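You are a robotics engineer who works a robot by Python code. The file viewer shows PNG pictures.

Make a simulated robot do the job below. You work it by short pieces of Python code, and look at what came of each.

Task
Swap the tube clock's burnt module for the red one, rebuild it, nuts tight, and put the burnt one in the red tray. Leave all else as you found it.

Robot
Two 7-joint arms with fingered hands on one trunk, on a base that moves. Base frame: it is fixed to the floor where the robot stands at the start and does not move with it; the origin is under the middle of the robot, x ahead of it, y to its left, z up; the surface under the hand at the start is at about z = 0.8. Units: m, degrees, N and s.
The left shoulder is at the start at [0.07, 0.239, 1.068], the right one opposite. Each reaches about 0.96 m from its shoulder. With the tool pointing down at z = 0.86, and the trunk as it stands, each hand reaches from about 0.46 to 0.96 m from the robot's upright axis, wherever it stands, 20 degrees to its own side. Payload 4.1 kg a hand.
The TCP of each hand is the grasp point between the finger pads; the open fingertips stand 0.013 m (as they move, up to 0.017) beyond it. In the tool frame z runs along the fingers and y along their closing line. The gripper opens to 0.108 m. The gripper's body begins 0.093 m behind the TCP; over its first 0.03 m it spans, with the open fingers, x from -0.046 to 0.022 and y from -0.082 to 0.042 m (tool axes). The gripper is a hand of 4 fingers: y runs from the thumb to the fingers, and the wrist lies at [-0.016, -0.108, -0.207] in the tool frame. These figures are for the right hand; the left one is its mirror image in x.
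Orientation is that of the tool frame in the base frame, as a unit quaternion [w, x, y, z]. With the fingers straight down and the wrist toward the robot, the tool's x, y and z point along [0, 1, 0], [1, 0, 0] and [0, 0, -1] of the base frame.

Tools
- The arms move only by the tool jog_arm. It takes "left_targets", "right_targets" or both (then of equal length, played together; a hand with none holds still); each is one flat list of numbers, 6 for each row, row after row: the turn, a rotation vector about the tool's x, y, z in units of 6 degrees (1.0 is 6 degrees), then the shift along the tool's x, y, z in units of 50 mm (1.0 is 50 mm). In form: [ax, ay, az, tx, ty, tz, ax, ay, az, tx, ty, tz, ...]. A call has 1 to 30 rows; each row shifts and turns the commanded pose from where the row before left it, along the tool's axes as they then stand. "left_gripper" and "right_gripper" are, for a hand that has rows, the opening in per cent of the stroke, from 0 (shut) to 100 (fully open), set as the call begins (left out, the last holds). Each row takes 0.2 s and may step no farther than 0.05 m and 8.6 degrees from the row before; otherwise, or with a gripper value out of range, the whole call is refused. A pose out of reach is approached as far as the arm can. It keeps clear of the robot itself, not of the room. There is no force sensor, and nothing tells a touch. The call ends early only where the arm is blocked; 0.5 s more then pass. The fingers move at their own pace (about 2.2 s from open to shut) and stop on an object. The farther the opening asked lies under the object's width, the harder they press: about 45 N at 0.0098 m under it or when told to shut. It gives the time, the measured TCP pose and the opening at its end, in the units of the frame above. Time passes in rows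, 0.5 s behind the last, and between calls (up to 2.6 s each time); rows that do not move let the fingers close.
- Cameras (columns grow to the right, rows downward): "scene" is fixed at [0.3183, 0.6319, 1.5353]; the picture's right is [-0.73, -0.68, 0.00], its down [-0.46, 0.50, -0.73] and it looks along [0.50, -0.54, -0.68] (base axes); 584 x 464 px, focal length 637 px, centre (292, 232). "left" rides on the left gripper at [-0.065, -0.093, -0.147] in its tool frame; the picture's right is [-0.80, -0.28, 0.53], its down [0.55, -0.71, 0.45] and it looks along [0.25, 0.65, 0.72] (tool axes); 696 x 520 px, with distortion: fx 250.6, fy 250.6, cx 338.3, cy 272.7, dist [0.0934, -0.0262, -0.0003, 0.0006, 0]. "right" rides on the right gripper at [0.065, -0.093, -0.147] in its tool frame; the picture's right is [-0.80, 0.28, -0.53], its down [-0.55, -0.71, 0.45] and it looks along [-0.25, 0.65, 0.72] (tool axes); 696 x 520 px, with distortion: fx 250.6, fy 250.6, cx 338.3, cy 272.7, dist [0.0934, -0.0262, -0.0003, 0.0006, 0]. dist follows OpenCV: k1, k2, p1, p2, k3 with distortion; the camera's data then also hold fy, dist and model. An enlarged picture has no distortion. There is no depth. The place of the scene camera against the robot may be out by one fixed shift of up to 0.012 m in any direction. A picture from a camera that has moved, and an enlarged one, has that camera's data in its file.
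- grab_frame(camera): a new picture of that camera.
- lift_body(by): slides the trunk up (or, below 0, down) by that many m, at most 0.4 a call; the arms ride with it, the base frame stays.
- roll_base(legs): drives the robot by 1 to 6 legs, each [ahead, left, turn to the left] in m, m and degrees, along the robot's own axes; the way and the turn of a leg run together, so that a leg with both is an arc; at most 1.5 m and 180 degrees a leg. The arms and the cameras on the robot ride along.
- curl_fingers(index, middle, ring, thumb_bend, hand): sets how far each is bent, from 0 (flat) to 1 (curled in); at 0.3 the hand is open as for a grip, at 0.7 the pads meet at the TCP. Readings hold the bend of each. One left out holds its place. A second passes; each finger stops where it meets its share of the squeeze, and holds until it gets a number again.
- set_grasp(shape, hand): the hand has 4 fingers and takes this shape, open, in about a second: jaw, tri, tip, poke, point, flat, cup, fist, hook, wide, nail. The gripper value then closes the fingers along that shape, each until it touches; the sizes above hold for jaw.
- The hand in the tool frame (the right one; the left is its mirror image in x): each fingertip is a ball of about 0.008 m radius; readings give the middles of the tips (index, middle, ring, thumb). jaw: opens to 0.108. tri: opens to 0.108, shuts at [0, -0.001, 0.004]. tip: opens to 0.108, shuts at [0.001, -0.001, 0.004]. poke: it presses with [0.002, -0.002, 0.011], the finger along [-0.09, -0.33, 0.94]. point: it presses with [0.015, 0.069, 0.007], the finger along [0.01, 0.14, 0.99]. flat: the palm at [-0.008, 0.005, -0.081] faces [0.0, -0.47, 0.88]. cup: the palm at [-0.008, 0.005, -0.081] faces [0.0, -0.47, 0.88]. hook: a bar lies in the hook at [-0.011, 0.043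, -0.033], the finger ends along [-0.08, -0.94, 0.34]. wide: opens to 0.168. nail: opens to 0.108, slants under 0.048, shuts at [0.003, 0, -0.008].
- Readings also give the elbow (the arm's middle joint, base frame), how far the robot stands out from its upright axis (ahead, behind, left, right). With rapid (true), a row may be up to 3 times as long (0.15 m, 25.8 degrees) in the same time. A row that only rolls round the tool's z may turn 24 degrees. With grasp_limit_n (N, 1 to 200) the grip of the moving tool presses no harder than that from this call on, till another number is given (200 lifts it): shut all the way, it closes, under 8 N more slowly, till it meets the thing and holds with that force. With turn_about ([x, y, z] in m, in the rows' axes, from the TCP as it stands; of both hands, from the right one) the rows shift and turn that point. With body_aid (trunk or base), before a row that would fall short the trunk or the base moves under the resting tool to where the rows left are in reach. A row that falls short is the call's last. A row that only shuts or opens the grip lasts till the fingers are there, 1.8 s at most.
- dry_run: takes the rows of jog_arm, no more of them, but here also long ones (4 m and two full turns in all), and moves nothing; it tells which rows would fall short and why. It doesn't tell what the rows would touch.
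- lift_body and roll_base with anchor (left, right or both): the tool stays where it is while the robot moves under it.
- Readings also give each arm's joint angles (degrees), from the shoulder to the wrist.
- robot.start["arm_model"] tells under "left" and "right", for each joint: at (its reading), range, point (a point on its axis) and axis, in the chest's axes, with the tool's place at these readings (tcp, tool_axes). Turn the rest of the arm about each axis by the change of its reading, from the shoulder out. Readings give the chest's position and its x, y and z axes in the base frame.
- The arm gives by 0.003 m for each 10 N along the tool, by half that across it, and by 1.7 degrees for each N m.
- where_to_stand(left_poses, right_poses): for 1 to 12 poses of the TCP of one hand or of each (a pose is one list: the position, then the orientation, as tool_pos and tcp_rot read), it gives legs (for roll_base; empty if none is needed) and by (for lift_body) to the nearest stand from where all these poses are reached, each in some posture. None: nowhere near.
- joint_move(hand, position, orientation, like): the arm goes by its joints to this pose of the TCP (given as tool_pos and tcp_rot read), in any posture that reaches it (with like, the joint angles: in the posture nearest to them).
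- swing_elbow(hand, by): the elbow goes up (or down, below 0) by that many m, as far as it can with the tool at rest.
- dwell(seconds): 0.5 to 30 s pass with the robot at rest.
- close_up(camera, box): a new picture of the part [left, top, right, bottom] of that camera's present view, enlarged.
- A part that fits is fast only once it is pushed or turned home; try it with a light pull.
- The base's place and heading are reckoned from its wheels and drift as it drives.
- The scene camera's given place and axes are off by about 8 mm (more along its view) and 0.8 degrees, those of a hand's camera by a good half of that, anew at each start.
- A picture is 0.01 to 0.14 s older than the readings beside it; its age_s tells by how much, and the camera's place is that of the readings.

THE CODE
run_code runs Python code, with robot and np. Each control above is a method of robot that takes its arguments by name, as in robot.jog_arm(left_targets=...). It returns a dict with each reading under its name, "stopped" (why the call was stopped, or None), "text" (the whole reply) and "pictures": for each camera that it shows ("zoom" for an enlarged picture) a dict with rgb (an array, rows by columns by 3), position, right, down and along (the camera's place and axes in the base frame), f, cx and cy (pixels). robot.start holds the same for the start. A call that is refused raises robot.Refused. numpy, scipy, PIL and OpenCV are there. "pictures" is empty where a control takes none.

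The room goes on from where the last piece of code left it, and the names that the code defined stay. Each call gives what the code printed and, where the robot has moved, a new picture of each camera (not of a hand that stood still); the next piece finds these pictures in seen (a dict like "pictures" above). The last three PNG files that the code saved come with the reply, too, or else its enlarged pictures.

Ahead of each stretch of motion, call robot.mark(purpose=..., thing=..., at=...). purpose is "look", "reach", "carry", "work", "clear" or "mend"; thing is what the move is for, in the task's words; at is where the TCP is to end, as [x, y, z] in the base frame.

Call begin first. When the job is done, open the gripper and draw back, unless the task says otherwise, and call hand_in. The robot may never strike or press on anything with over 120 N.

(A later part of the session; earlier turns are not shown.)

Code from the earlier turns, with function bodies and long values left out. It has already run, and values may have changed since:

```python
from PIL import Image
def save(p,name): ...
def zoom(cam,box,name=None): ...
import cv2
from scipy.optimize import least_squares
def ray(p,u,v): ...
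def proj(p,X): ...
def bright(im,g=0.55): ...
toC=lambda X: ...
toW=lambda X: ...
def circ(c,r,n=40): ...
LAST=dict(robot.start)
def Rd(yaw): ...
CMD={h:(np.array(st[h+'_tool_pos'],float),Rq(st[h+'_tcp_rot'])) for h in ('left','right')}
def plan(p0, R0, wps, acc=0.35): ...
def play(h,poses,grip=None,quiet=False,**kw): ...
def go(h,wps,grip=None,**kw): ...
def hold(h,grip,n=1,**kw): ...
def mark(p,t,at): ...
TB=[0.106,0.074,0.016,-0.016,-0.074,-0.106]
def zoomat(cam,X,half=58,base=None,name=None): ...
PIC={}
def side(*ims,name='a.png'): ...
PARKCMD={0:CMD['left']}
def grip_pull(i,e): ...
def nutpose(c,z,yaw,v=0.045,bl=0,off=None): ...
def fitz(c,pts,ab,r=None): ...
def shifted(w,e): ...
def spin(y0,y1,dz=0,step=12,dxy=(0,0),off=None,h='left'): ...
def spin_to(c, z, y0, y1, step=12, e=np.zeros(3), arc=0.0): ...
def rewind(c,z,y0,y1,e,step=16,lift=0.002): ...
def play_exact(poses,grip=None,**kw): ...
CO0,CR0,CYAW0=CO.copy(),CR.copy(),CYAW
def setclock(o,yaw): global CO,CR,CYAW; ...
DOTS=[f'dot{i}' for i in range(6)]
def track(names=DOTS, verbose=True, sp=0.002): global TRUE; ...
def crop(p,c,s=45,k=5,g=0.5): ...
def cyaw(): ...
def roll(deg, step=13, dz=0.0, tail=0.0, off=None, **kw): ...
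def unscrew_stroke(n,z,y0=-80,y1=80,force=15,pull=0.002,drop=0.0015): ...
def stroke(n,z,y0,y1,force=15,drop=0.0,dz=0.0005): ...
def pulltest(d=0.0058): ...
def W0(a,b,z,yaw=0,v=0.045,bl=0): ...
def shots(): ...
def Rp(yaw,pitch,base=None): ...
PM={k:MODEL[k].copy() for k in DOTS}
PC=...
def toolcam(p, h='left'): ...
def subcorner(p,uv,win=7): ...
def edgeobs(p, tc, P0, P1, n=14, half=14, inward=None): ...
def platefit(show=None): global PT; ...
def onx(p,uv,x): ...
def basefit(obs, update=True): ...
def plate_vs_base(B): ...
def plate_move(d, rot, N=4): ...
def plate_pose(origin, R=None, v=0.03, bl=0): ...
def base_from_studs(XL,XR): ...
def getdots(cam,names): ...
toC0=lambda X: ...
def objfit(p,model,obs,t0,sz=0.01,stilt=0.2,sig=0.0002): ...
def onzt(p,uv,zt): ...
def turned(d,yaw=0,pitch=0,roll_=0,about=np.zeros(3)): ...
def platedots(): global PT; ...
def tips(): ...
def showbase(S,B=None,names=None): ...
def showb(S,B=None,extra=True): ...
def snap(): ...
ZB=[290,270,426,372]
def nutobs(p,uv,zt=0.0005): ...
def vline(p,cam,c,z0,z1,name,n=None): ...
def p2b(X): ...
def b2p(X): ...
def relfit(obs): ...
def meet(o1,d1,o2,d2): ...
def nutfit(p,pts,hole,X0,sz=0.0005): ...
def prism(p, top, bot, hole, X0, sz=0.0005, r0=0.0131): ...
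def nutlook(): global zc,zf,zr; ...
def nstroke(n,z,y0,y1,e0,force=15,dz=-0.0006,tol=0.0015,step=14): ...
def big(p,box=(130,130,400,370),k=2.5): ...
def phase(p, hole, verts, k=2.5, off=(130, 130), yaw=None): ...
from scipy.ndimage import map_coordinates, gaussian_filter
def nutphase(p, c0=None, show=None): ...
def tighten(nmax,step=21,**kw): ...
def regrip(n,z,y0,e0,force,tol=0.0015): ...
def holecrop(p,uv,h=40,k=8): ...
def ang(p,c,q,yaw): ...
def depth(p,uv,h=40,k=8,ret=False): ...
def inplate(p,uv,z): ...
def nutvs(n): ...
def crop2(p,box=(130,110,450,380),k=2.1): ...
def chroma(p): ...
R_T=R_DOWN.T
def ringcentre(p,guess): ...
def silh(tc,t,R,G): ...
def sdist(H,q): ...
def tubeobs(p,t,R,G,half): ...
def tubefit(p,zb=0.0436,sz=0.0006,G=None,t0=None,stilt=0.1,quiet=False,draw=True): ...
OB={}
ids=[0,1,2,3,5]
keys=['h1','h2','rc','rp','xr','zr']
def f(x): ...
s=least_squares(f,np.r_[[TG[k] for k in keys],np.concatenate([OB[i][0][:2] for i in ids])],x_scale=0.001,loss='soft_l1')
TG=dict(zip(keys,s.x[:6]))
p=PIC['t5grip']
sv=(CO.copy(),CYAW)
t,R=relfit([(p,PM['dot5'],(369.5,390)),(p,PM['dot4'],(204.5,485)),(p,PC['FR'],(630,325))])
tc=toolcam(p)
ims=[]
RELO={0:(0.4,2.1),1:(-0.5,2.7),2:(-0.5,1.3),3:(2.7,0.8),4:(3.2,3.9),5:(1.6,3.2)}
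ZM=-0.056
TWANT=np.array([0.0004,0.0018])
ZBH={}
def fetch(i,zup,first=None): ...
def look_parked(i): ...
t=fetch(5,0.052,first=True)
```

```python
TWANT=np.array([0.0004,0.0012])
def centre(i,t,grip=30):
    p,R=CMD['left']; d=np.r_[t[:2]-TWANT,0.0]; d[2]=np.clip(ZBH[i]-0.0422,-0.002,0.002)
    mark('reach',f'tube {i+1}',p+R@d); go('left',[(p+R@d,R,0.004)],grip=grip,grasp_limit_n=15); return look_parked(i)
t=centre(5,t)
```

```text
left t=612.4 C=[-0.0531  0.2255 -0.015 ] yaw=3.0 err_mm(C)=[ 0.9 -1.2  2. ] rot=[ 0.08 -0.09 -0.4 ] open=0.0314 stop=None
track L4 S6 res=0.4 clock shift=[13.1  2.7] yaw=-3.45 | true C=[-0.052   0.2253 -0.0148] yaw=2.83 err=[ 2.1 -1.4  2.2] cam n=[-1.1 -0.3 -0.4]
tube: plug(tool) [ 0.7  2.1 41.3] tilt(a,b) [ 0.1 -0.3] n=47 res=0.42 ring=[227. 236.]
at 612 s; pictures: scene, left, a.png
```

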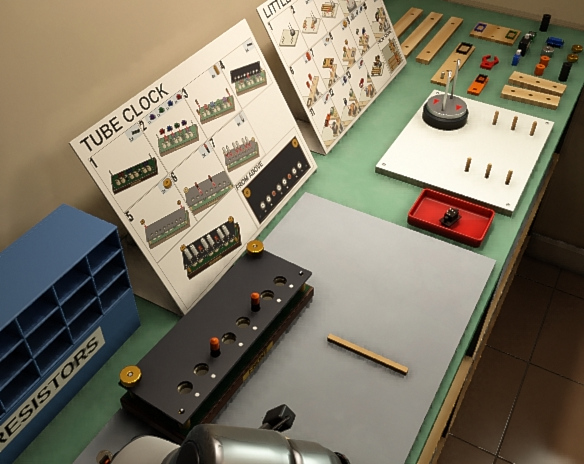

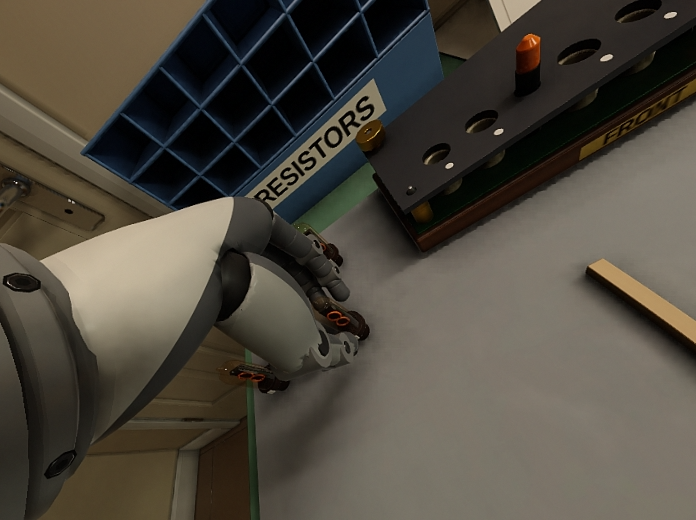

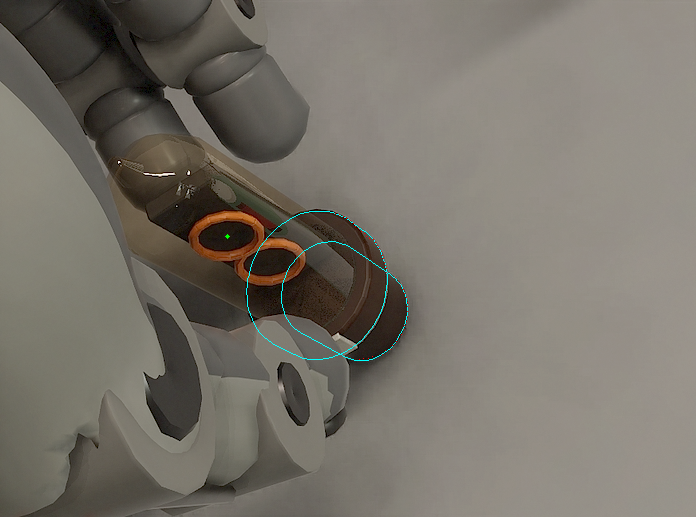

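```python
def sock(i):
    b=TB[i]; return np.array([0.0187-0.0001-0.0005*b/0.134, b-0.0003])
EH=np.array([0.0,-0.0012,0.002]); TF={}
def carry(i):
    mark('reach',f'tube {i+1}',CMD['left'][0]); hold('left',0,grasp_limit_n=15)
    p=zoom('left',ZB); t,R,im,ob=tubefit(p,zb=ZBH[i]); PIC[f'i{i}grip']=p
    if LAST['left_opening']>0.0215 or np.abs(t[:2]-TWANT).max()>0.004: Image.fromarray(im).save('a.png'); raise RuntimeError('check the grip')
    p,R=CMD['left']; s=sock(i); Rt=Rd(np.degrees(CYAW)); tgt=toW([s[0],s[1],0.004])-Rt@t-CR@EH
    a=p.copy(); a[2]=CO[2]+0.084; b=tgt.copy(); b[2]=a[2]
    mark('carry',f'tube {i+1}',tgt)
    play('left',plan(p,R,[(p+[0,0,0.008],R,0.008,0),(a,R,0.035,0.04),(b,Rt,0.048,0.022),(tgt,Rt,0.02)]))
    return look_held(i)
def look_held(i,name='a.png'):
    e=track(names=DOTS); tp,tR=TRUE[:2]
    p=zoom('left',ZB); t,R,im,ob=tubefit(p,zb=ZBH[i]); TF[i]=(t,R)
    X=toC(tp+tR@t); ax=(tR@R[:,2])@CR; s=sock(i); off=np.r_[X[:2]-s,X[2]]
    print('plug - socket mm',(off*1e3).round(1),'lean (a,b) deg',np.degrees(ax[:2]).round(1))
    for uv in proj(toolcam(p),(np.array([toW(x) for x in circ(np.array([0.0187,TB[i],0]),0.0096)])-tp)@tR): cv2.circle(im,(int(round(uv[0])),int(round(uv[1]))),1,(255,0,255),-1)
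    Image.fromarray(im).save(name); return off,ax,e
off,ax,e=carry(5)
zr=zoomat('right',toW([0.0187,TB[5],0.01]),half=24); print(vline(zr,'right',sock(5),0,0.06,'b.png'))
```

```text
left t=613.7 C=[-0.053   0.2254 -0.015 ] yaw=3.0 err_mm(C)=[ 1.1 -1.4  2. ] rot=[ 0.08 -0.09 -0.4 ] open=0.0103 stop=None
tube: plug(tool) [-0.2  0.3 41.3] tilt(a,b) [-1.5  2. ] n=45 res=0.40 ring=[225. 238.]
left t=617.5 C=[ 0.0163 -0.1054  0.0441] yaw=-0.8 err_mm(C)=[-2.3 -0.5  0.8] rot=[-0.   -0.   -0.83] open=0.0098 stop=None
track L6 S6 res=0.5 clock shift=[13.   2.7] yaw=-3.48 | true C=[ 0.0178 -0.1065  0.0449] yaw=-0.78 err=[-0.9 -1.6  1.6] cam n=[-0.4  0.3  0.1]
tube: plug(tool) [-0.2  1.  41.2] tilt(a,b) [-2.   3.3] n=36 res=0.30 ring=None
plug - socket mm [-0.  -0.4  3.7] lean (a,b) deg [3.2 1.9]
[array([354., 239.]), array([372.9,  94.5])]
at 618 s; pictures: scene, left, a.png, b.png
```

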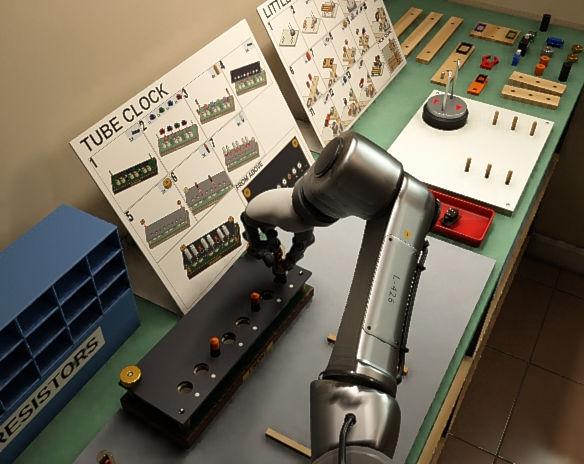

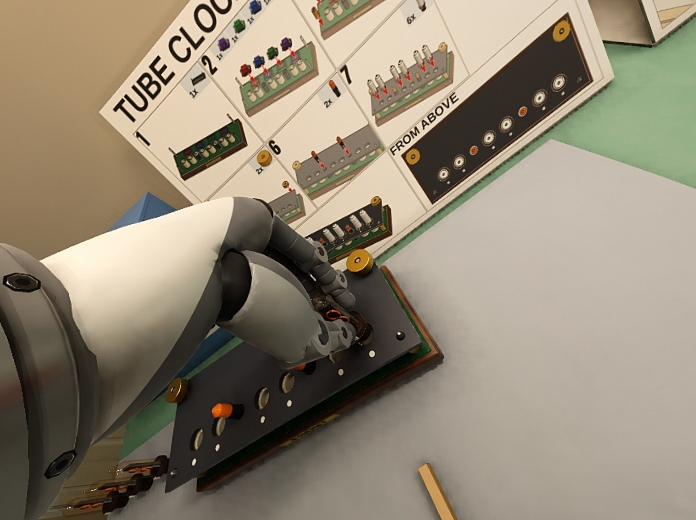

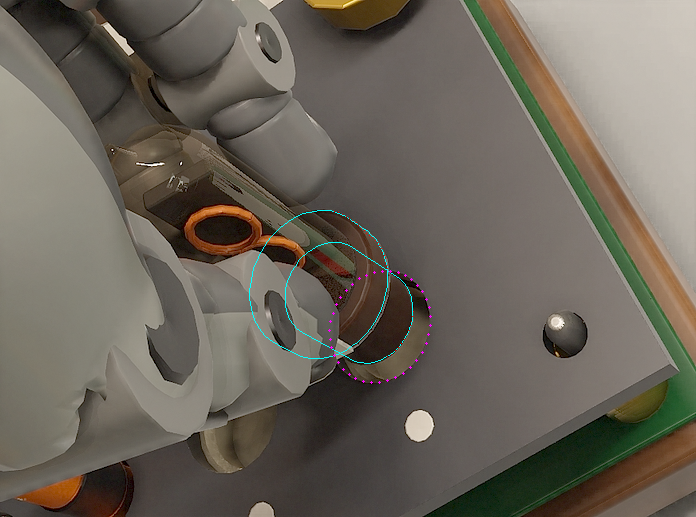

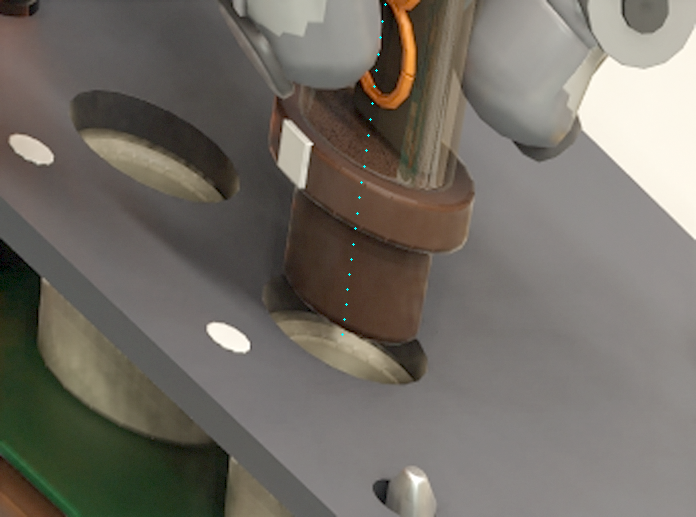

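```python
def ringcentre(p,guess):
    g=np.asarray(p['rgb']).astype(np.float32)+2; org=(g[...,0]/g[...,1]>1.55)&(g[...,0]/g[...,2]>2.6)&(g[...,1]/g[...,2]>1.45)&(g[...,0]>0.45*np.percentile(g[...,0],99))
    if org[180:300,170:320].sum()<100: return None
    lev=np.median(g[180:300,170:320,0][org[180:300,170:320]]); m=cv2.morphologyEx((org|(g[...,0]>0.42*lev)).astype(np.uint8),cv2.MORPH_CLOSE,np.ones((3,3),np.uint8))
    n,l,st,cc=cv2.connectedComponentsWithStats(1-m,connectivity=4)
    c=[i for i in range(1,n) if 800<st[i,4]<1700 and 42<st[i,2]<62 and 24<st[i,3]<40 and np.linalg.norm(cc[i]-guess)<60]
    return cc[min(c,key=lambda i:cc[i][0])] if c else None
for k in ('t5rel','t4rel','t5up','t4up','t3up','t0up'):
    print(k,end=' '); tubefit(PIC[k],zb=0.042)
off,ax,e=look_held(5)
```

```text
t5rel tube: plug(tool) [ 1.4  3.  42. ] tilt(a,b) [-0.1 -0. ] n=47 res=0.38 ring=[223. 235.]
t4rel tube: plug(tool) [ 3.   3.6 42. ] tilt(a,b) [-0.4  0.4] n=45 res=0.35 ring=[211. 236.]
t5up tube: plug(tool) [ 0.4  3.3 42.1] tilt(a,b) [ 0.9 -0.4] n=41 res=0.53 ring=[233. 229.]
t4up tube: plug(tool) [ 0.4  2.4 42. ] tilt(a,b) [-0.9  1. ] n=48 res=0.20 ring=None
t3up tube: plug(tool) [ 1.6  0.6 42.1] tilt(a,b) [1.1 0.7] n=49 res=0.32 ring=[231. 243.]
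t0up tube: plug(tool) [ 0.   0.9 42.1] tilt(a,b) [ 0.9 -0. ] n=50 res=0.30 ring=[239. 239.]
track L6 S6 res=0.5 clock shift=[13.   2.7] yaw=-3.48 | true C=[ 0.0179 -0.1065  0.0449] yaw=-0.78 err=[-0.9 -1.6  1.6] cam n=[-0.4  0.4  0.1]
tube: plug(tool) [ 0.2  0.8 41.2] tilt(a,b) [-0.8  4.1] n=36 res=0.32 ring=None
plug - socket mm [-0.3  0.   3.7] lean (a,b) deg [4.  0.6]
at 618 s; pictures: a.png
```

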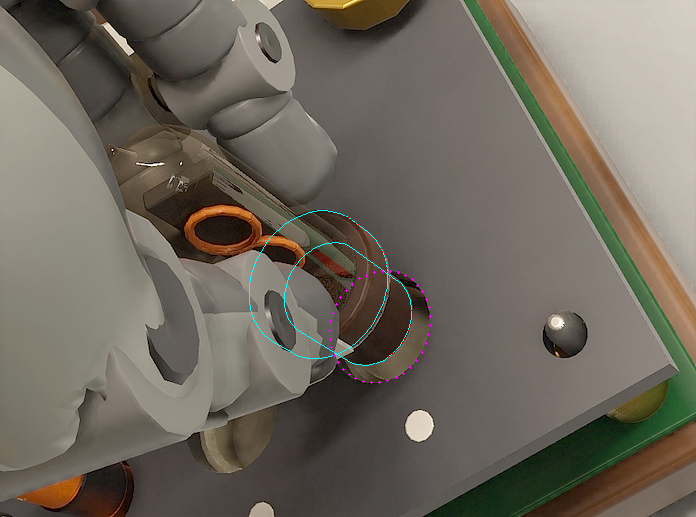

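```python
def orange(p):
    g=cv2.GaussianBlur(np.asarray(p['rgb']).astype(np.float32),(0,0),0.7); lev=np.percentile((g[...,0]-g[...,2])[170:320,160:330],98)
    return np.clip((np.minimum(g[...,0]-g[...,2],4*(g[...,1]-g[...,2])))/lev*1.6-0.5,0,1)
_o=orange(PIC['t5rel']); TPL=_o[235-30:235+9,224-46:224+40].copy(); TPC=np.array([46-0.4,30+0.0])
def ringcentre(p,guess):
    o=orange(p); r=cv2.matchTemplate(o,TPL,cv2.TM_CCOEFF_NORMED); u,v=(np.array(guess)-TPC).astype(int); m=np.full(r.shape,-1.0,np.float32); m[max(v-55,0):v+55,max(u-45,0):u+45]=r[max(v-55,0):v+55,max(u-45,0):u+45]
    j,i=np.unravel_index(np.argmax(m),m.shape)
    if m[j,i]<0.6: return None
    sub=lambda a,b,c:0.5*(a-c)/(a-2*b+c); return np.array([i+sub(*r[j,i-1:i+2]),j+sub(*r[j-1:j+2,i])])+TPC
for k in ('t5rel','t4rel','t3rel','t5up','t4up','t3up','t0up'):
    print(k,end=' '); tubefit(PIC[k],zb=0.042)
off,ax,e=look_held(5)
```

```text
t5rel tube: plug(tool) [ 1.4  3.  42. ] tilt(a,b) [ 0.1 -0.1] n=46 res=0.44 ring=[224. 235.]
t4rel tube: plug(tool) [ 3.1  3.6 42. ] tilt(a,b) [-0.2  0.5] n=46 res=0.31 ring=[212. 235.]
t3rel tube: plug(tool) [ 3.1  0.3 42. ] tilt(a,b) [12.2  6. ] n=22 res=0.64 ring=[265. 200.]
t5up tube: plug(tool) [ 0.4  3.3 42.1] tilt(a,b) [ 0.7 -0.2] n=41 res=0.46 ring=[232. 228.]
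t4up tube: plug(tool) [ 0.6  2.4 42.1] tilt(a,b) [-0.2  0.8] n=48 res=0.30 ring=[227. 232.]
t3up tube: plug(tool) [ 1.6  0.5 42.1] tilt(a,b) [1.1 1.1] n=49 res=0.44 ring=[230. 241.]
t0up tube: plug(tool) [ 0.   0.9 42.1] tilt(a,b) [0.8 0.3] n=50 res=0.28 ring=[239. 238.]
track L6 S6 res=0.5 clock shift=[13.   2.7] yaw=-3.48 | true C=[ 0.0179 -0.1065  0.0449] yaw=-0.78 err=[-0.9 -1.6  1.6] cam n=[-0.4  0.4  0.1]
tube: plug(tool) [ -4.5 -10.7  41.2] tilt(a,b) [-5.2  4.6] n=15 res=0.87 ring=[252. 286.]
plug - socket mm [-11.7  -4.4   3.7] lean (a,b) deg [4.5 5. ]
at 618 s; pictures: a.png
```

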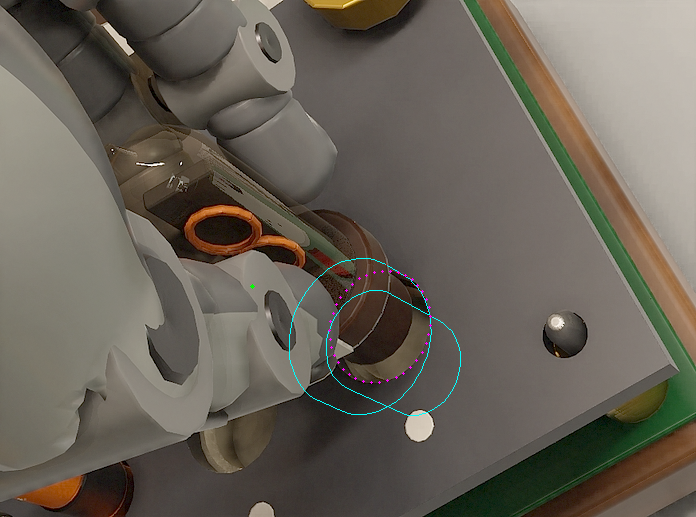

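```python
def ringcentre(p,guess):
    o=orange(p); r=cv2.matchTemplate(o,TPL,cv2.TM_CCOEFF)/((TPL-TPL.mean())**2).sum(); u,v=(np.array(guess)-TPC).astype(int); m=np.full(r.shape,-1.0,np.float32); m[max(v-55,0):v+55,max(u-45,0):u+45]=r[max(v-55,0):v+55,max(u-45,0):u+45]
    j,i=np.unravel_index(np.argmax(m),m.shape)
    if m[j,i]<0.55: return None
    sub=lambda a,b,c:0.5*(a-c)/(a-2*b+c); return np.array([i+sub(*r[j,i-1:i+2]),j+sub(*r[j-1:j+2,i])])+TPC
for k in ('t5rel','t4rel','t3rel','t5up','t4up','t3up','t0up'):
    print(k,end=' '); tubefit(PIC[k],zb=0.042)
off,ax,e=look_held(5)
```

```text
t5rel tube: plug(tool) [ 1.5  3.  42. ] tilt(a,b) [ 0.1 -0.1] n=47 res=0.43 ring=[224. 235.]
t4rel tube: plug(tool) [ 3.1  3.6 42. ] tilt(a,b) [-0.2  0.5] n=46 res=0.31 ring=[212. 235.]
t3rel tube: plug(tool) [ 2.6  0.6 42. ] tilt(a,b) [0.1 0.3] n=47 res=0.33 ring=[221. 251.]
t5up tube: plug(tool) [ 0.4  3.3 42.1] tilt(a,b) [ 0.7 -0.2] n=41 res=0.44 ring=[232. 228.]
t4up tube: plug(tool) [ 0.6  2.4 42.1] tilt(a,b) [-0.2  0.8] n=48 res=0.32 ring=[227. 232.]
t3up tube: plug(tool) [ 1.6  0.5 42.1] tilt(a,b) [1.1 1.1] n=49 res=0.43 ring=[230. 241.]
t0up tube: plug(tool) [ 0.   0.9 42.1] tilt(a,b) [0.9 0.3] n=50 res=0.30 ring=[239. 238.]
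track L6 S6 res=0.5 clock shift=[13.   2.7] yaw=-3.48 | true C=[ 0.0179 -0.1065  0.0449] yaw=-0.78 err=[-0.9 -1.6  1.6] cam n=[-0.4  0.4  0.1]
tube: plug(tool) [-0.1  0.9 41.2] tilt(a,b) [-1.5  3.3] n=35 res=0.36 ring=[221. 229.]
plug - socket mm [-0.1 -0.2  3.7] lean (a,b) deg [3.2 1.3]
at 618 s; pictures: a.png
```

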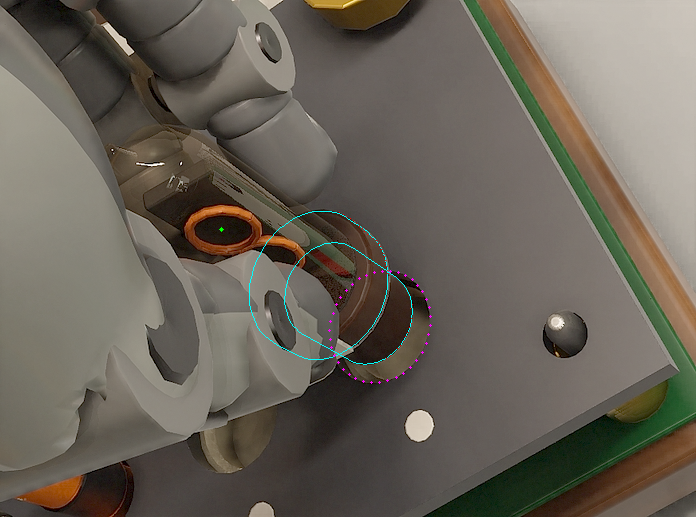

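```python
def align(i,off,ax,zto=0.001):
    w=turned([-off[0],-off[1],zto-off[2]],pitch=-np.degrees(ax[0]),roll_=np.degrees(ax[1]),about=TF[i][0])
    mark('carry',f'tube {i+1}',w[0]); go('left',[w+(0.008,)]); return look_held(i)
off,ax,e=align(5,off,ax)
```

```text
left t=618.6 C=[ 0.0143 -0.1077  0.0406] yaw=-0.6 err_mm(C)=[-2.3 -2.   0.2] rot=[ 0.19  0.1  -0.61] open=0.0098 stop=None
track L6 S6 res=0.4 clock shift=[13.   2.7] yaw=-3.43 | true C=[ 0.0154 -0.1075  0.0417] yaw=-0.59 err=[-1.2 -1.8  1.3] cam n=[ 0.1  0.1 -0.3]
tube: plug(tool) [-0.2  1.1 41.2] tilt(a,b) [-1.7  3. ] n=31 res=0.45 ring=[221. 229.]
plug - socket mm [-0.3 -0.3  0.6] lean (a,b) deg [-0.1  0.1]
at 619 s; pictures: scene, left, a.png
```

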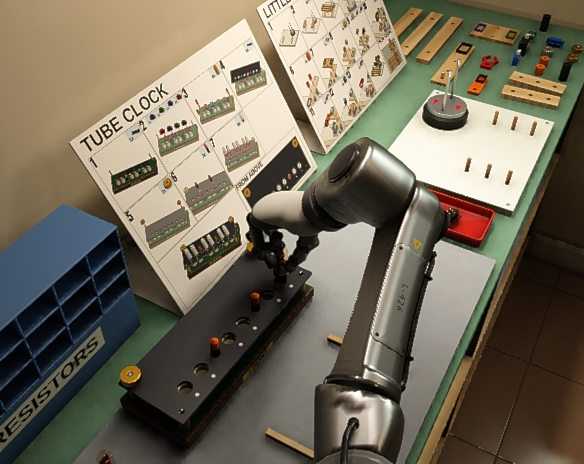

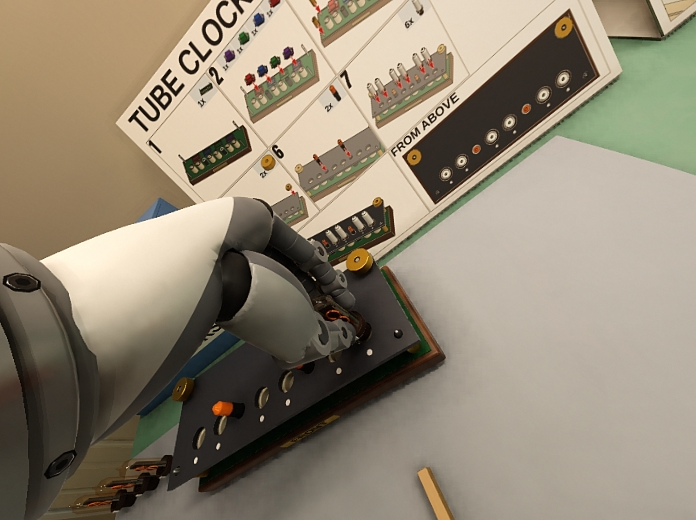

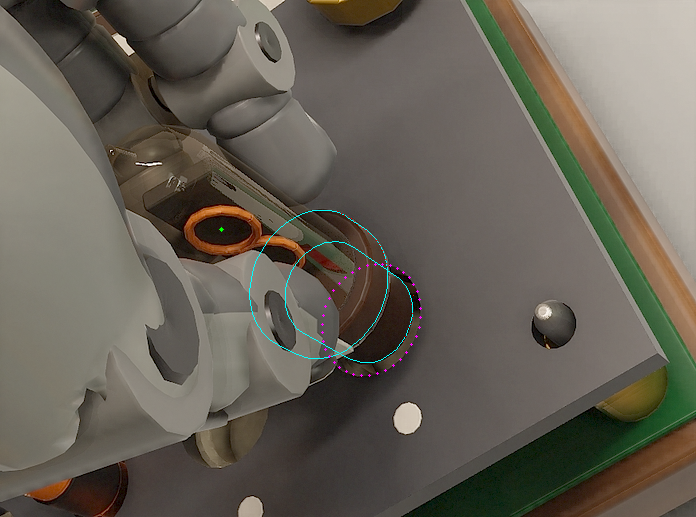

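```python
def collarz(p,tp,tR,s,O=None,Rc=None,z0=-0.0125):
    # plug depth of an upright tube on the socket's axis, from its collar's outline and from its ring
    O=CO if O is None else O; Rc=CR if Rc is None else Rc
    tc=toolcam(p); R=tR.T@Rc; T=lambda x:tR.T@(O+Rc@np.array([s[0]+x[0],s[1]+x[1],x[2]])-tp); x=np.array([0,0,z0]); c=chroma(p)
    for half in (14,7):
        H=silh(tc,T(x),R,TG)[0]; c0=proj(tc,T(x+[0,0,TG['h1']])); ax=proj(tc,T(x))-c0; a0=np.arctan2(ax[1],ax[0]); pts=[]
        for a in np.arange(-112,25,3.0):
            d=np.array([np.cos(a0+np.radians(a)),np.sin(a0+np.radians(a))]); r=np.arange(20,140,0.5); r0=r[np.argmax(sdist(H,c0+r[:,None]*d)>0)]
            rr=np.arange(r0-half,r0+half,0.5); v=map_coordinates(c,(c0+rr[:,None]*d).T[::-1],order=1); sc=np.correlate(v,np.r_[np.ones(6),-np.ones(6)]/6,'valid'); j=np.argmax(sc)
            if sc[j]>0.1: pts.append(c0+(rr[j+5]+0.25)*d)
        pts=np.array(pts)
        sol=least_squares(lambda x:np.r_[sdist(silh(tc,T(x),R,TG)[0],pts),x[:2]/0.0001],x,x_scale=0.001,loss='soft_l1'); x=sol.x
    ring=ringcentre(p,proj(tc,T(x+[TG['xr'],0,TG['zr']]))); zr=np.nan
    if ring is not None:
        o,d=ray(tc,*ring); zr=np.linalg.lstsq(np.array([R[:,2],-d]).T,o-T(np.array([TG['xr'],0,TG['zr']])),rcond=None)[0][0]
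    return x[2],zr,len(pts)
p=PIC['t5grip']; sv=(CO.copy(),CYAW); setclock(CO0,CYAW0)
t,R=relfit([(p,PM['dot5'],(369.5,390)),(p,PM['dot4'],(204.5,485)),(p,PC['FR'],(630,325))]); setclock(*sv)
print('as found',np.round(collarz(p,-R.T@t,R.T,(0.0187,TB[5]),O=np.zeros(3),Rc=np.eye(3)),4))
def seat(i,name=None):
    e=track(names=DOTS); p=zoom('left',ZB); z=collarz(p,*TRUE[:2],sock(i)); print(f'plug depth: collar {z[0]*1e3:.1f} ring {z[1]*1e3:.1f} n={z[2]}'); return e,p,z
def press(i,off):
    p,R=CMD['left']; d=CR@np.array([-off[0],-off[1],0]); tgt=p+d+[0,0,-off[2]-0.0125-0.0048]
    mark('work',f'tube {i+1}',tgt); go('left',[(p+d+[0,0,-0.002],R,0.003,0.001),(tgt,R,0.004)]); return seat(i)
e,pa,za_=press(5,off)
zr=zoomat('right',toW([0.0187,TB[5],0.005]),half=24); side(pa,zr)
```

```text
relfit res [0.4 0.4 0.6] x mm [-0.4 -0.9  0.7] rot [-0.01 -0.    0.03] TCP [  15.8 -106.1   28.9]
as found [-0.0124 -0.0129 46.    ]
left t=620.1 C=[ 0.015 -0.107  0.026] yaw=-0.5 err_mm(C)=[-1.8 -1.6  3.5] rot=[ 0.17 -0.06 -0.45] open=0.0088 stop=None
track L6 S6 res=0.8 clock shift=[13.   2.7] yaw=-3.42 | true C=[ 0.0167 -0.1066  0.0264] yaw=-0.51 err=[-0.1 -1.1  3.9] cam n=[-0.5 -0.4 -0.3]
plug depth: collar -12.6 ring -13.1 n=46
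at 620 s; pictures: scene, left, a.png
```

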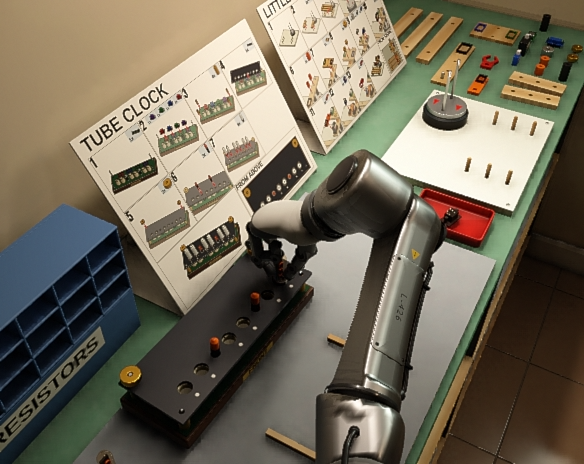

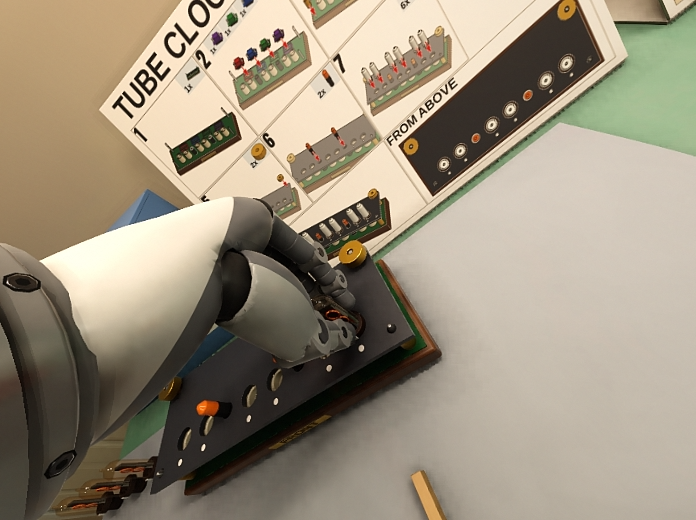

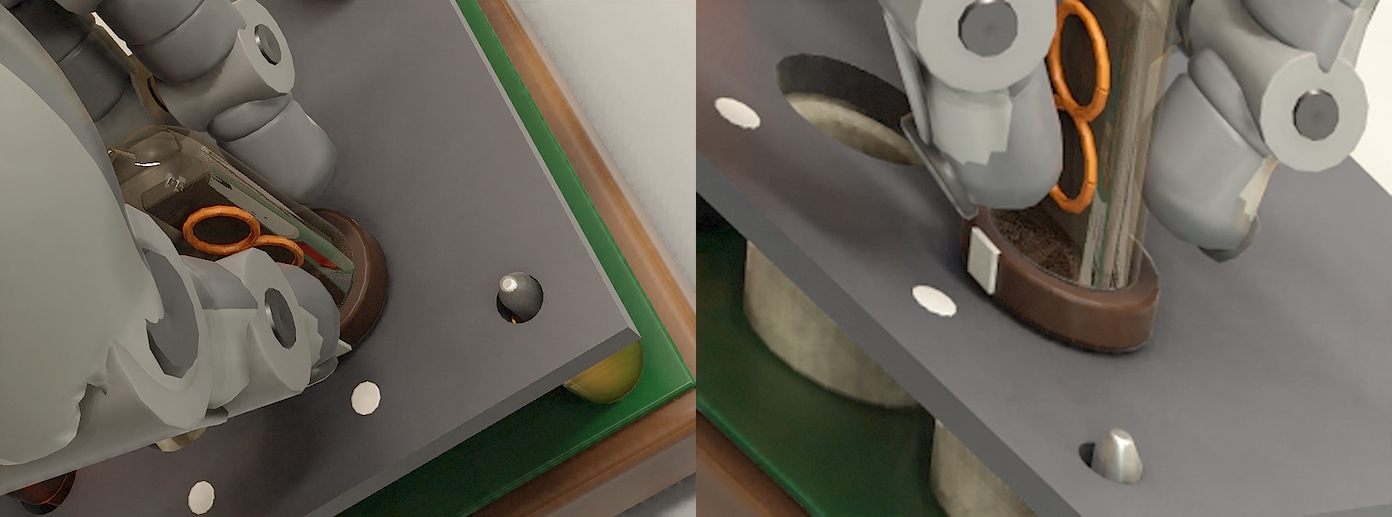

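```python
def pull(i,d=0.0062):
    p,R=CMD['left']; mark('work',f'tube {i+1}',p+[0,0,d]); go('left',[(p+[0,0,d],R,0.003)]); return seat(i)
e,pb,zb_=pull(5)
zr2=zoomat('right',toW([0.0187,TB[5],0.005]),half=24); side(pa,pb); side(zr,zr2,name='b.png')
```

```text
left t=621.2 C=[ 0.0149 -0.1065  0.0265] yaw=-0.7 err_mm(C)=[-1.9 -1.1 -2.2] rot=[ 0.2   0.27 -0.61] open=0.0087 stop=None
track L6 S6 res=0.6 clock shift=[13.   2.7] yaw=-3.44 | true C=[ 0.0171 -0.1064  0.027 ] yaw=-0.56 err=[ 0.2 -0.9 -1.7] cam n=[ 0.8  0.1 -0.7]
plug depth: collar -12.2 ring -12.3 n=46
at 621 s; pictures: scene, a.png, b.png
```

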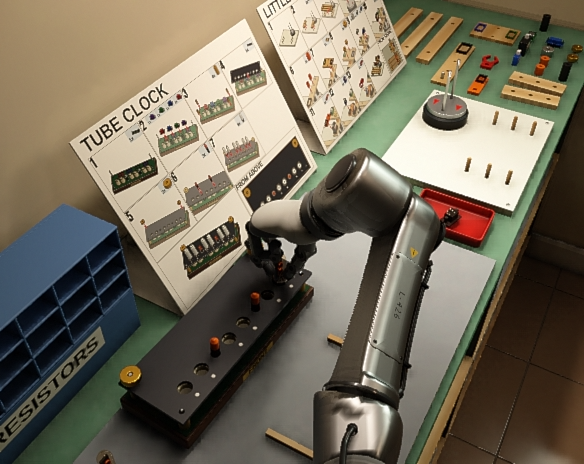

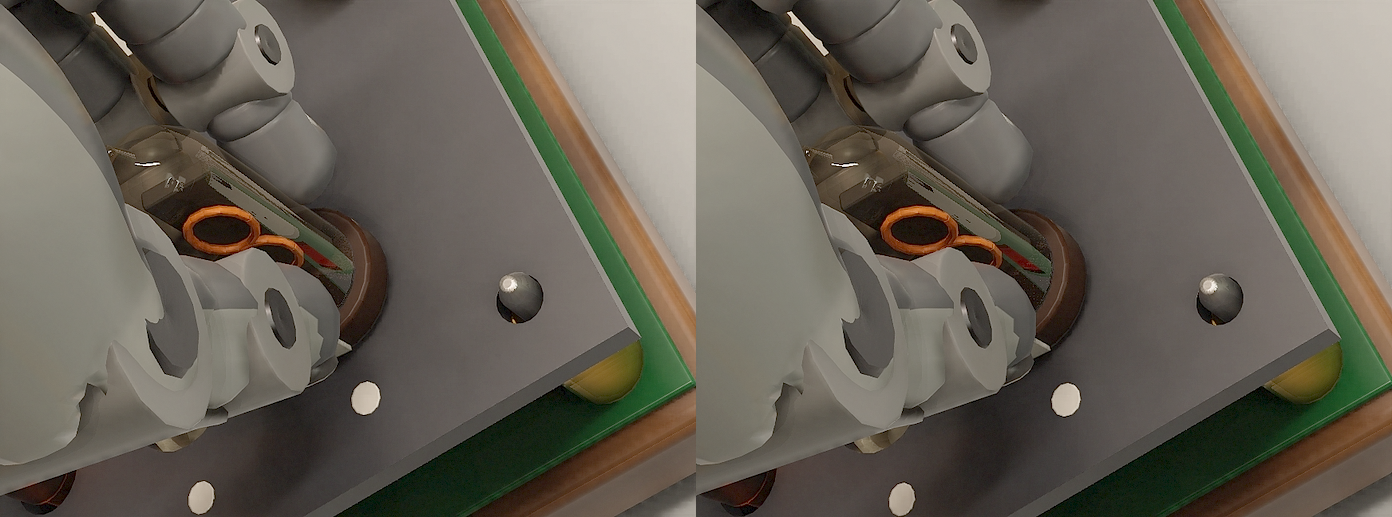

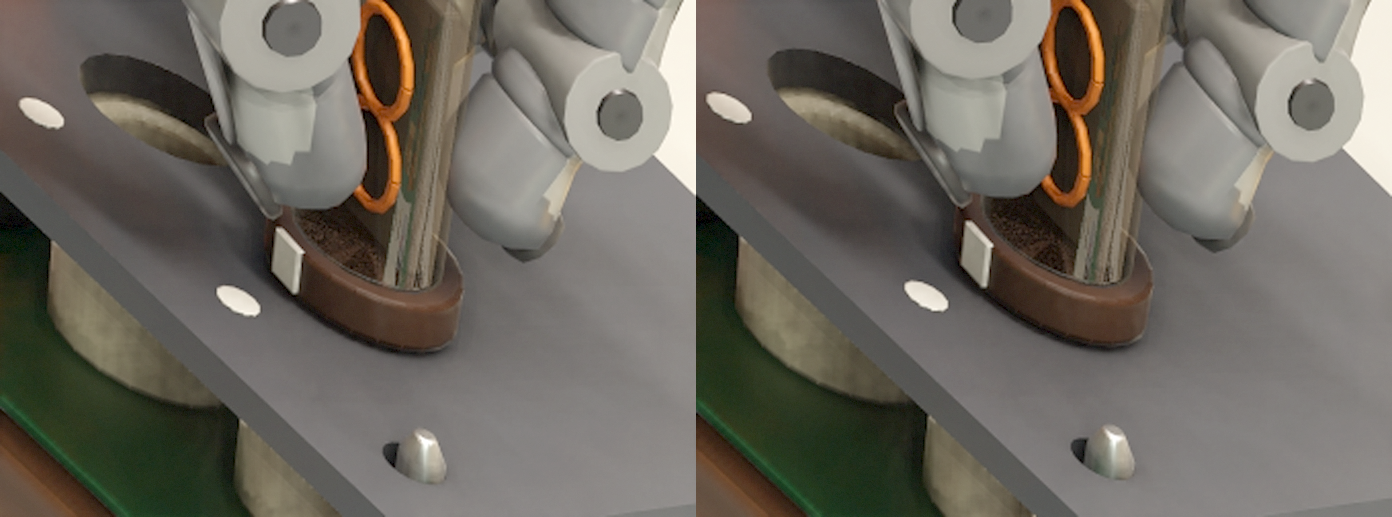

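```python
ZM=-0.054; TWANT=np.array([0.0002,0.0008]); FC=np.array([0.0004,-0.0053])
def fetch(i,zup):
    p,R=CMD['left']; q,Rq=PARKCMD[i]; tgt=q+Rq@np.r_[np.array(RELO[i])*1e-3-[0.0004,0.0018]+FC,0]; tgt[2]=CO[2]-0.0155
    a=p.copy(); a[2]=CO[2]+zup; b=tgt.copy(); b[2]=CO[2]+0.058
    mark('reach',f'tube {i+1}',tgt)
    poses=plan(p,R,[(a,Rd(np.degrees(CYAW)),0.024,0.008),(b,Rq,0.048,0.024),(tgt,Rq,0.025)])
    for x,_ in poses: print(toC(x).round(3),end=' ')
    print(); play('left',poses,grip=36)
    return look_parked(i)
def letgo(i):
    mark('clear',f'tube {i+1}',CMD['left'][0]); hold('left',36); e,p,z=seat(i); PIC[f'i{i}rel']=p
def centre(i,t,grip=30):
    p,R=CMD['left']; d=np.r_[t[:2]-TWANT,0.0]; d[2]=np.clip(ZBH[i]-0.0405,-0.002,0.002)
    mark('reach',f'tube {i+1}',p+R@d); go('left',[(p+R@d,R,0.004)],grip=grip,grasp_limit_n=15); return look_parked(i)
letgo(5)
t=fetch(4,0.082)
zs=zoomat('scene',toW([0.0187,-0.08,0.02]),half=48); side(PIC['i5rel'],name='b.png'); save(zs,'c.png')
```

```text
left t=623.0 C=[ 0.0143 -0.1062  0.0281] yaw=-0.5 err_mm(C)=[-2.6 -0.7 -0.6] rot=[ 0.2   0.26 -0.44] open=0.0386 stop=None
track L5 S6 res=0.5 clock shift=[13.   2.7] yaw=-3.43 | true C=[ 0.0162 -0.1066  0.029 ] yaw=-0.59 err=[-0.6 -1.1  0.4] cam n=[-0.7 -0.5 -0.1]
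plug depth: collar -12.0 ring -12.2 n=46
[ 0.017 -0.105  0.043] [ 0.017 -0.105  0.067] [ 0.014 -0.09   0.081] [ 0.005 -0.047  0.078] [-0.004 -0.     0.075] [-0.013  0.046  0.072] [-0.022  0.093  0.069] [-0.031  0.14   0.066] [-0.04   0.186  0.063] [-0.049  0.233  0.061] [-0.056  0.27   0.048] [-0.056  0.273  0.021] [-0.056  0.273 -0.003] [-0.056  0.273 -0.015] 
left t=626.3 C=[-0.0555  0.2727 -0.013 ] yaw=2.9 err_mm(C)=[0.8 0.  2.5] rot=[-0.1  -0.24 -0.49] open=0.0388 stop=None
track L2 S6 res=0.3 clock shift=[13.   2.7] yaw=-3.47 | true C=[-0.0548  0.2721 -0.012 ] yaw=2.82 err=[ 1.7 -0.5  3.5] cam n=[ 0.3 -0.4  0.4]
tube: plug(tool) [-1.7  1.6 42.2] tilt(a,b) [ 0.8 -0.1] n=45 res=0.45 ring=[248. 230.]
at 626 s; pictures: scene, left, a.png, b.png, c.png
```

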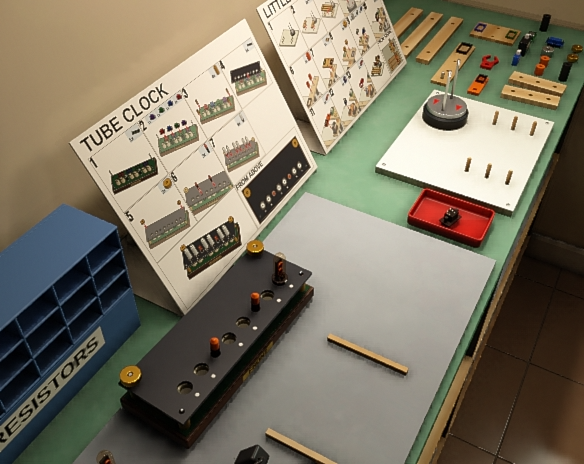

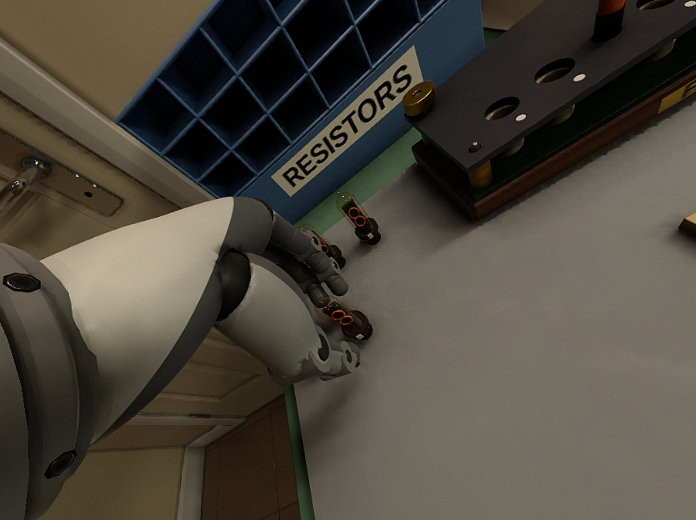

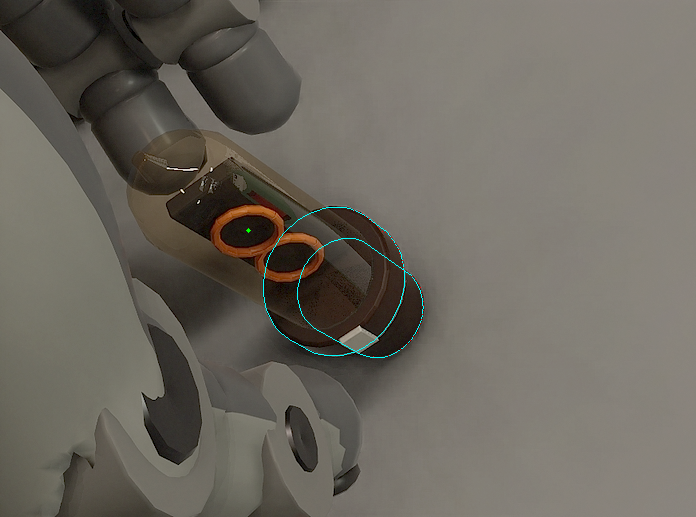

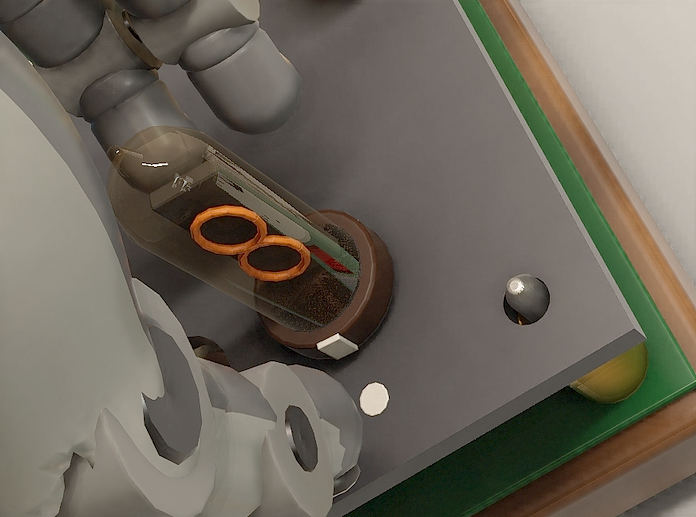

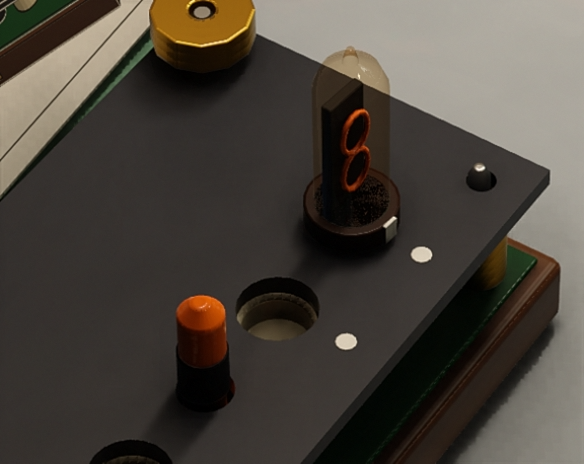

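```python
zr3=zoomat('right',toW([0.0187,TB[5],0.005]),half=24); side(zr,zr3,name='b.png')
EH=np.array([-0.001,-0.0015,0.0015])
t=centre(4,t)
assert np.abs(t[:2]-TWANT).max()<0.002
off,ax,e=carry(4)
```

```text
left t=627.7 C=[-0.054   0.2694 -0.0149] yaw=2.9 err_mm(C)=[ 1.6 -1.4  2.1] rot=[-0.1  -0.24 -0.49] open=0.0309 stop=None
track L2 S6 res=0.4 clock shift=[13.   2.7] yaw=-3.47 | true C=[-0.0529  0.2683 -0.0146] yaw=2.89 err=[ 2.7 -2.4  2.4] cam n=[-0.4 -1.   0.5]
tube: plug(tool) [ 1.6 -0.  39.6] tilt(a,b) [ 0.8 -0.2] n=46 res=0.56 ring=[224. 245.]
left t=629.0 C=[-0.0535  0.269  -0.0157] yaw=2.9 err_mm(C)=[ 2.1 -1.8  1.3] rot=[-0.1  -0.24 -0.49] open=0.0105 stop=None
tube: plug(tool) [ 2.1 -1.3 39.6] tilt(a,b) [1.5 1.9] n=46 res=0.64 ring=[223. 243.]
left t=633.1 C=[ 0.0209 -0.0775  0.0411] yaw=-0.4 err_mm(C)=[-0.3 -2.6 -1. ] rot=[-0.02 -0.16 -0.4 ] open=0.0083 stop=None
track L6 S6 res=0.8 clock shift=[13.   2.7] yaw=-3.39 | true C=[ 0.0207 -0.0775  0.0415] yaw=-0.54 err=[-0.4 -2.6 -0.6] cam n=[-0.5  0.3 -0.3]
tube: plug(tool) [ 1.4 -1.2 39.5] tilt(a,b) [0.6 2.8] n=38 res=0.68 ring=[221. 239.]
plug - socket mm [ 0.8 -1.8  2. ] lean (a,b) deg [ 2.6 -0.6]
at 633 s; pictures: scene, left, b.png, a.png
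```

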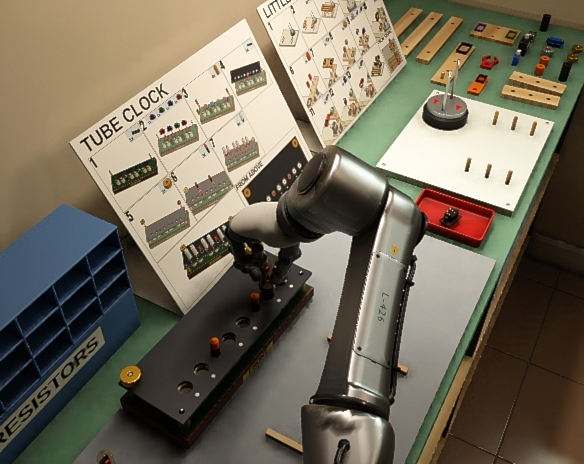

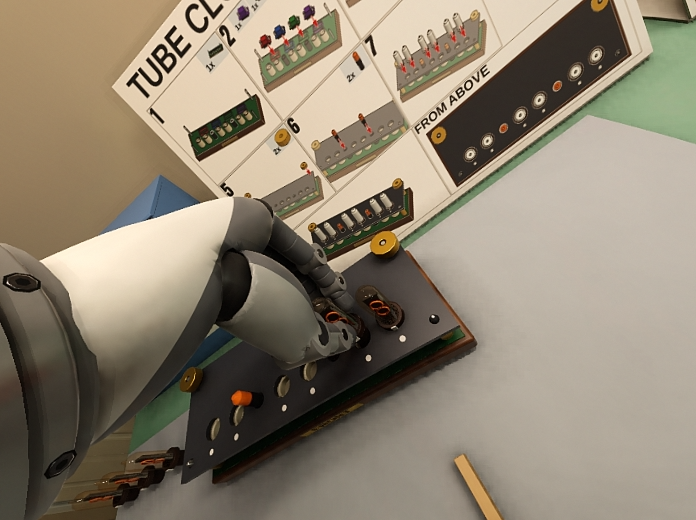

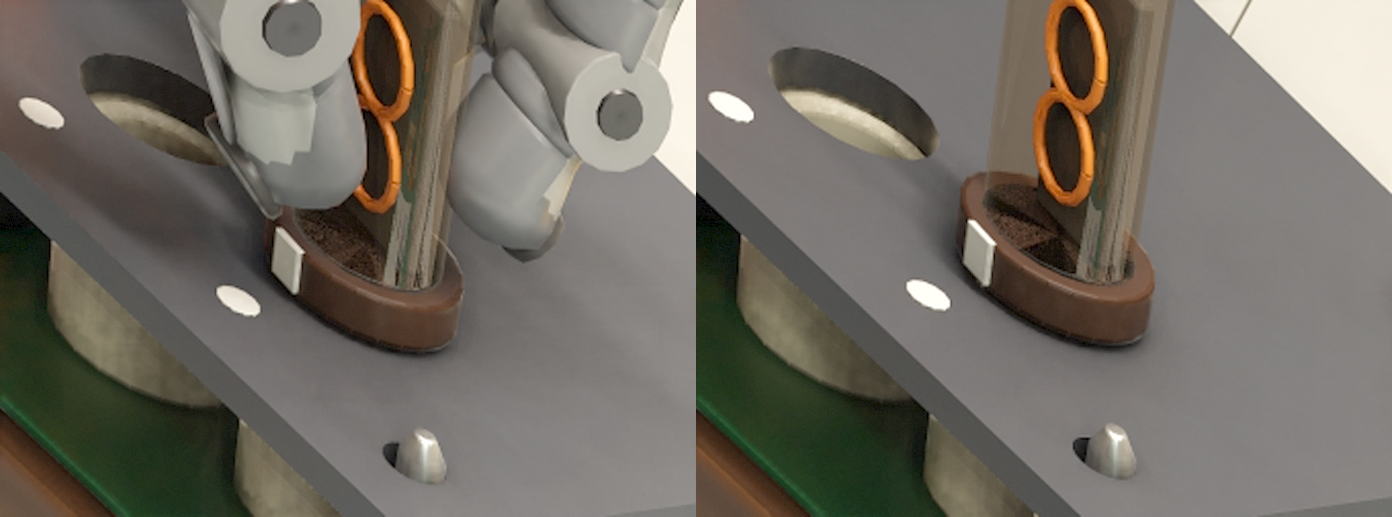

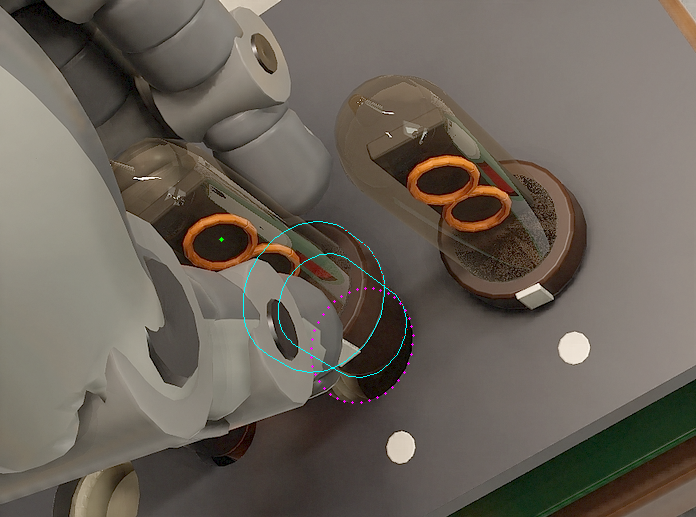

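```python
off,ax,e=align(4,off,ax,zto=0.0012)
zr=zoomat('right',toW([0.0187,TB[4],0.01]),half=24); print(vline(zr,'right',sock(4),0,0.06,'b.png'))
```

```text
left t=634.0 C=[ 0.0183 -0.0736  0.0419] yaw=-0.6 err_mm(C)=[-0.2 -0.9  0.5] rot=[ 0.2  -0.02 -0.47] open=0.0071 stop=None
track L6 S6 res=0.6 clock shift=[13.   2.7] yaw=-3.46 | true C=[ 0.0185 -0.0741  0.0421] yaw=-0.50 err=[-0.1 -1.4  0.7] cam n=[-0.6 -1.2 -0.1]
tube: plug(tool) [ 1.5 -0.7 39.5] tilt(a,b) [1.1 1.7] n=27 res=0.28 ring=[223. 239.]
plug - socket mm [0.8 1.5 2.7] lean (a,b) deg [-0.9 -0.9]
[array([351.4, 238.6]), array([365.5,  86.5])]
at 634 s; pictures: scene, left, a.png, b.png
```

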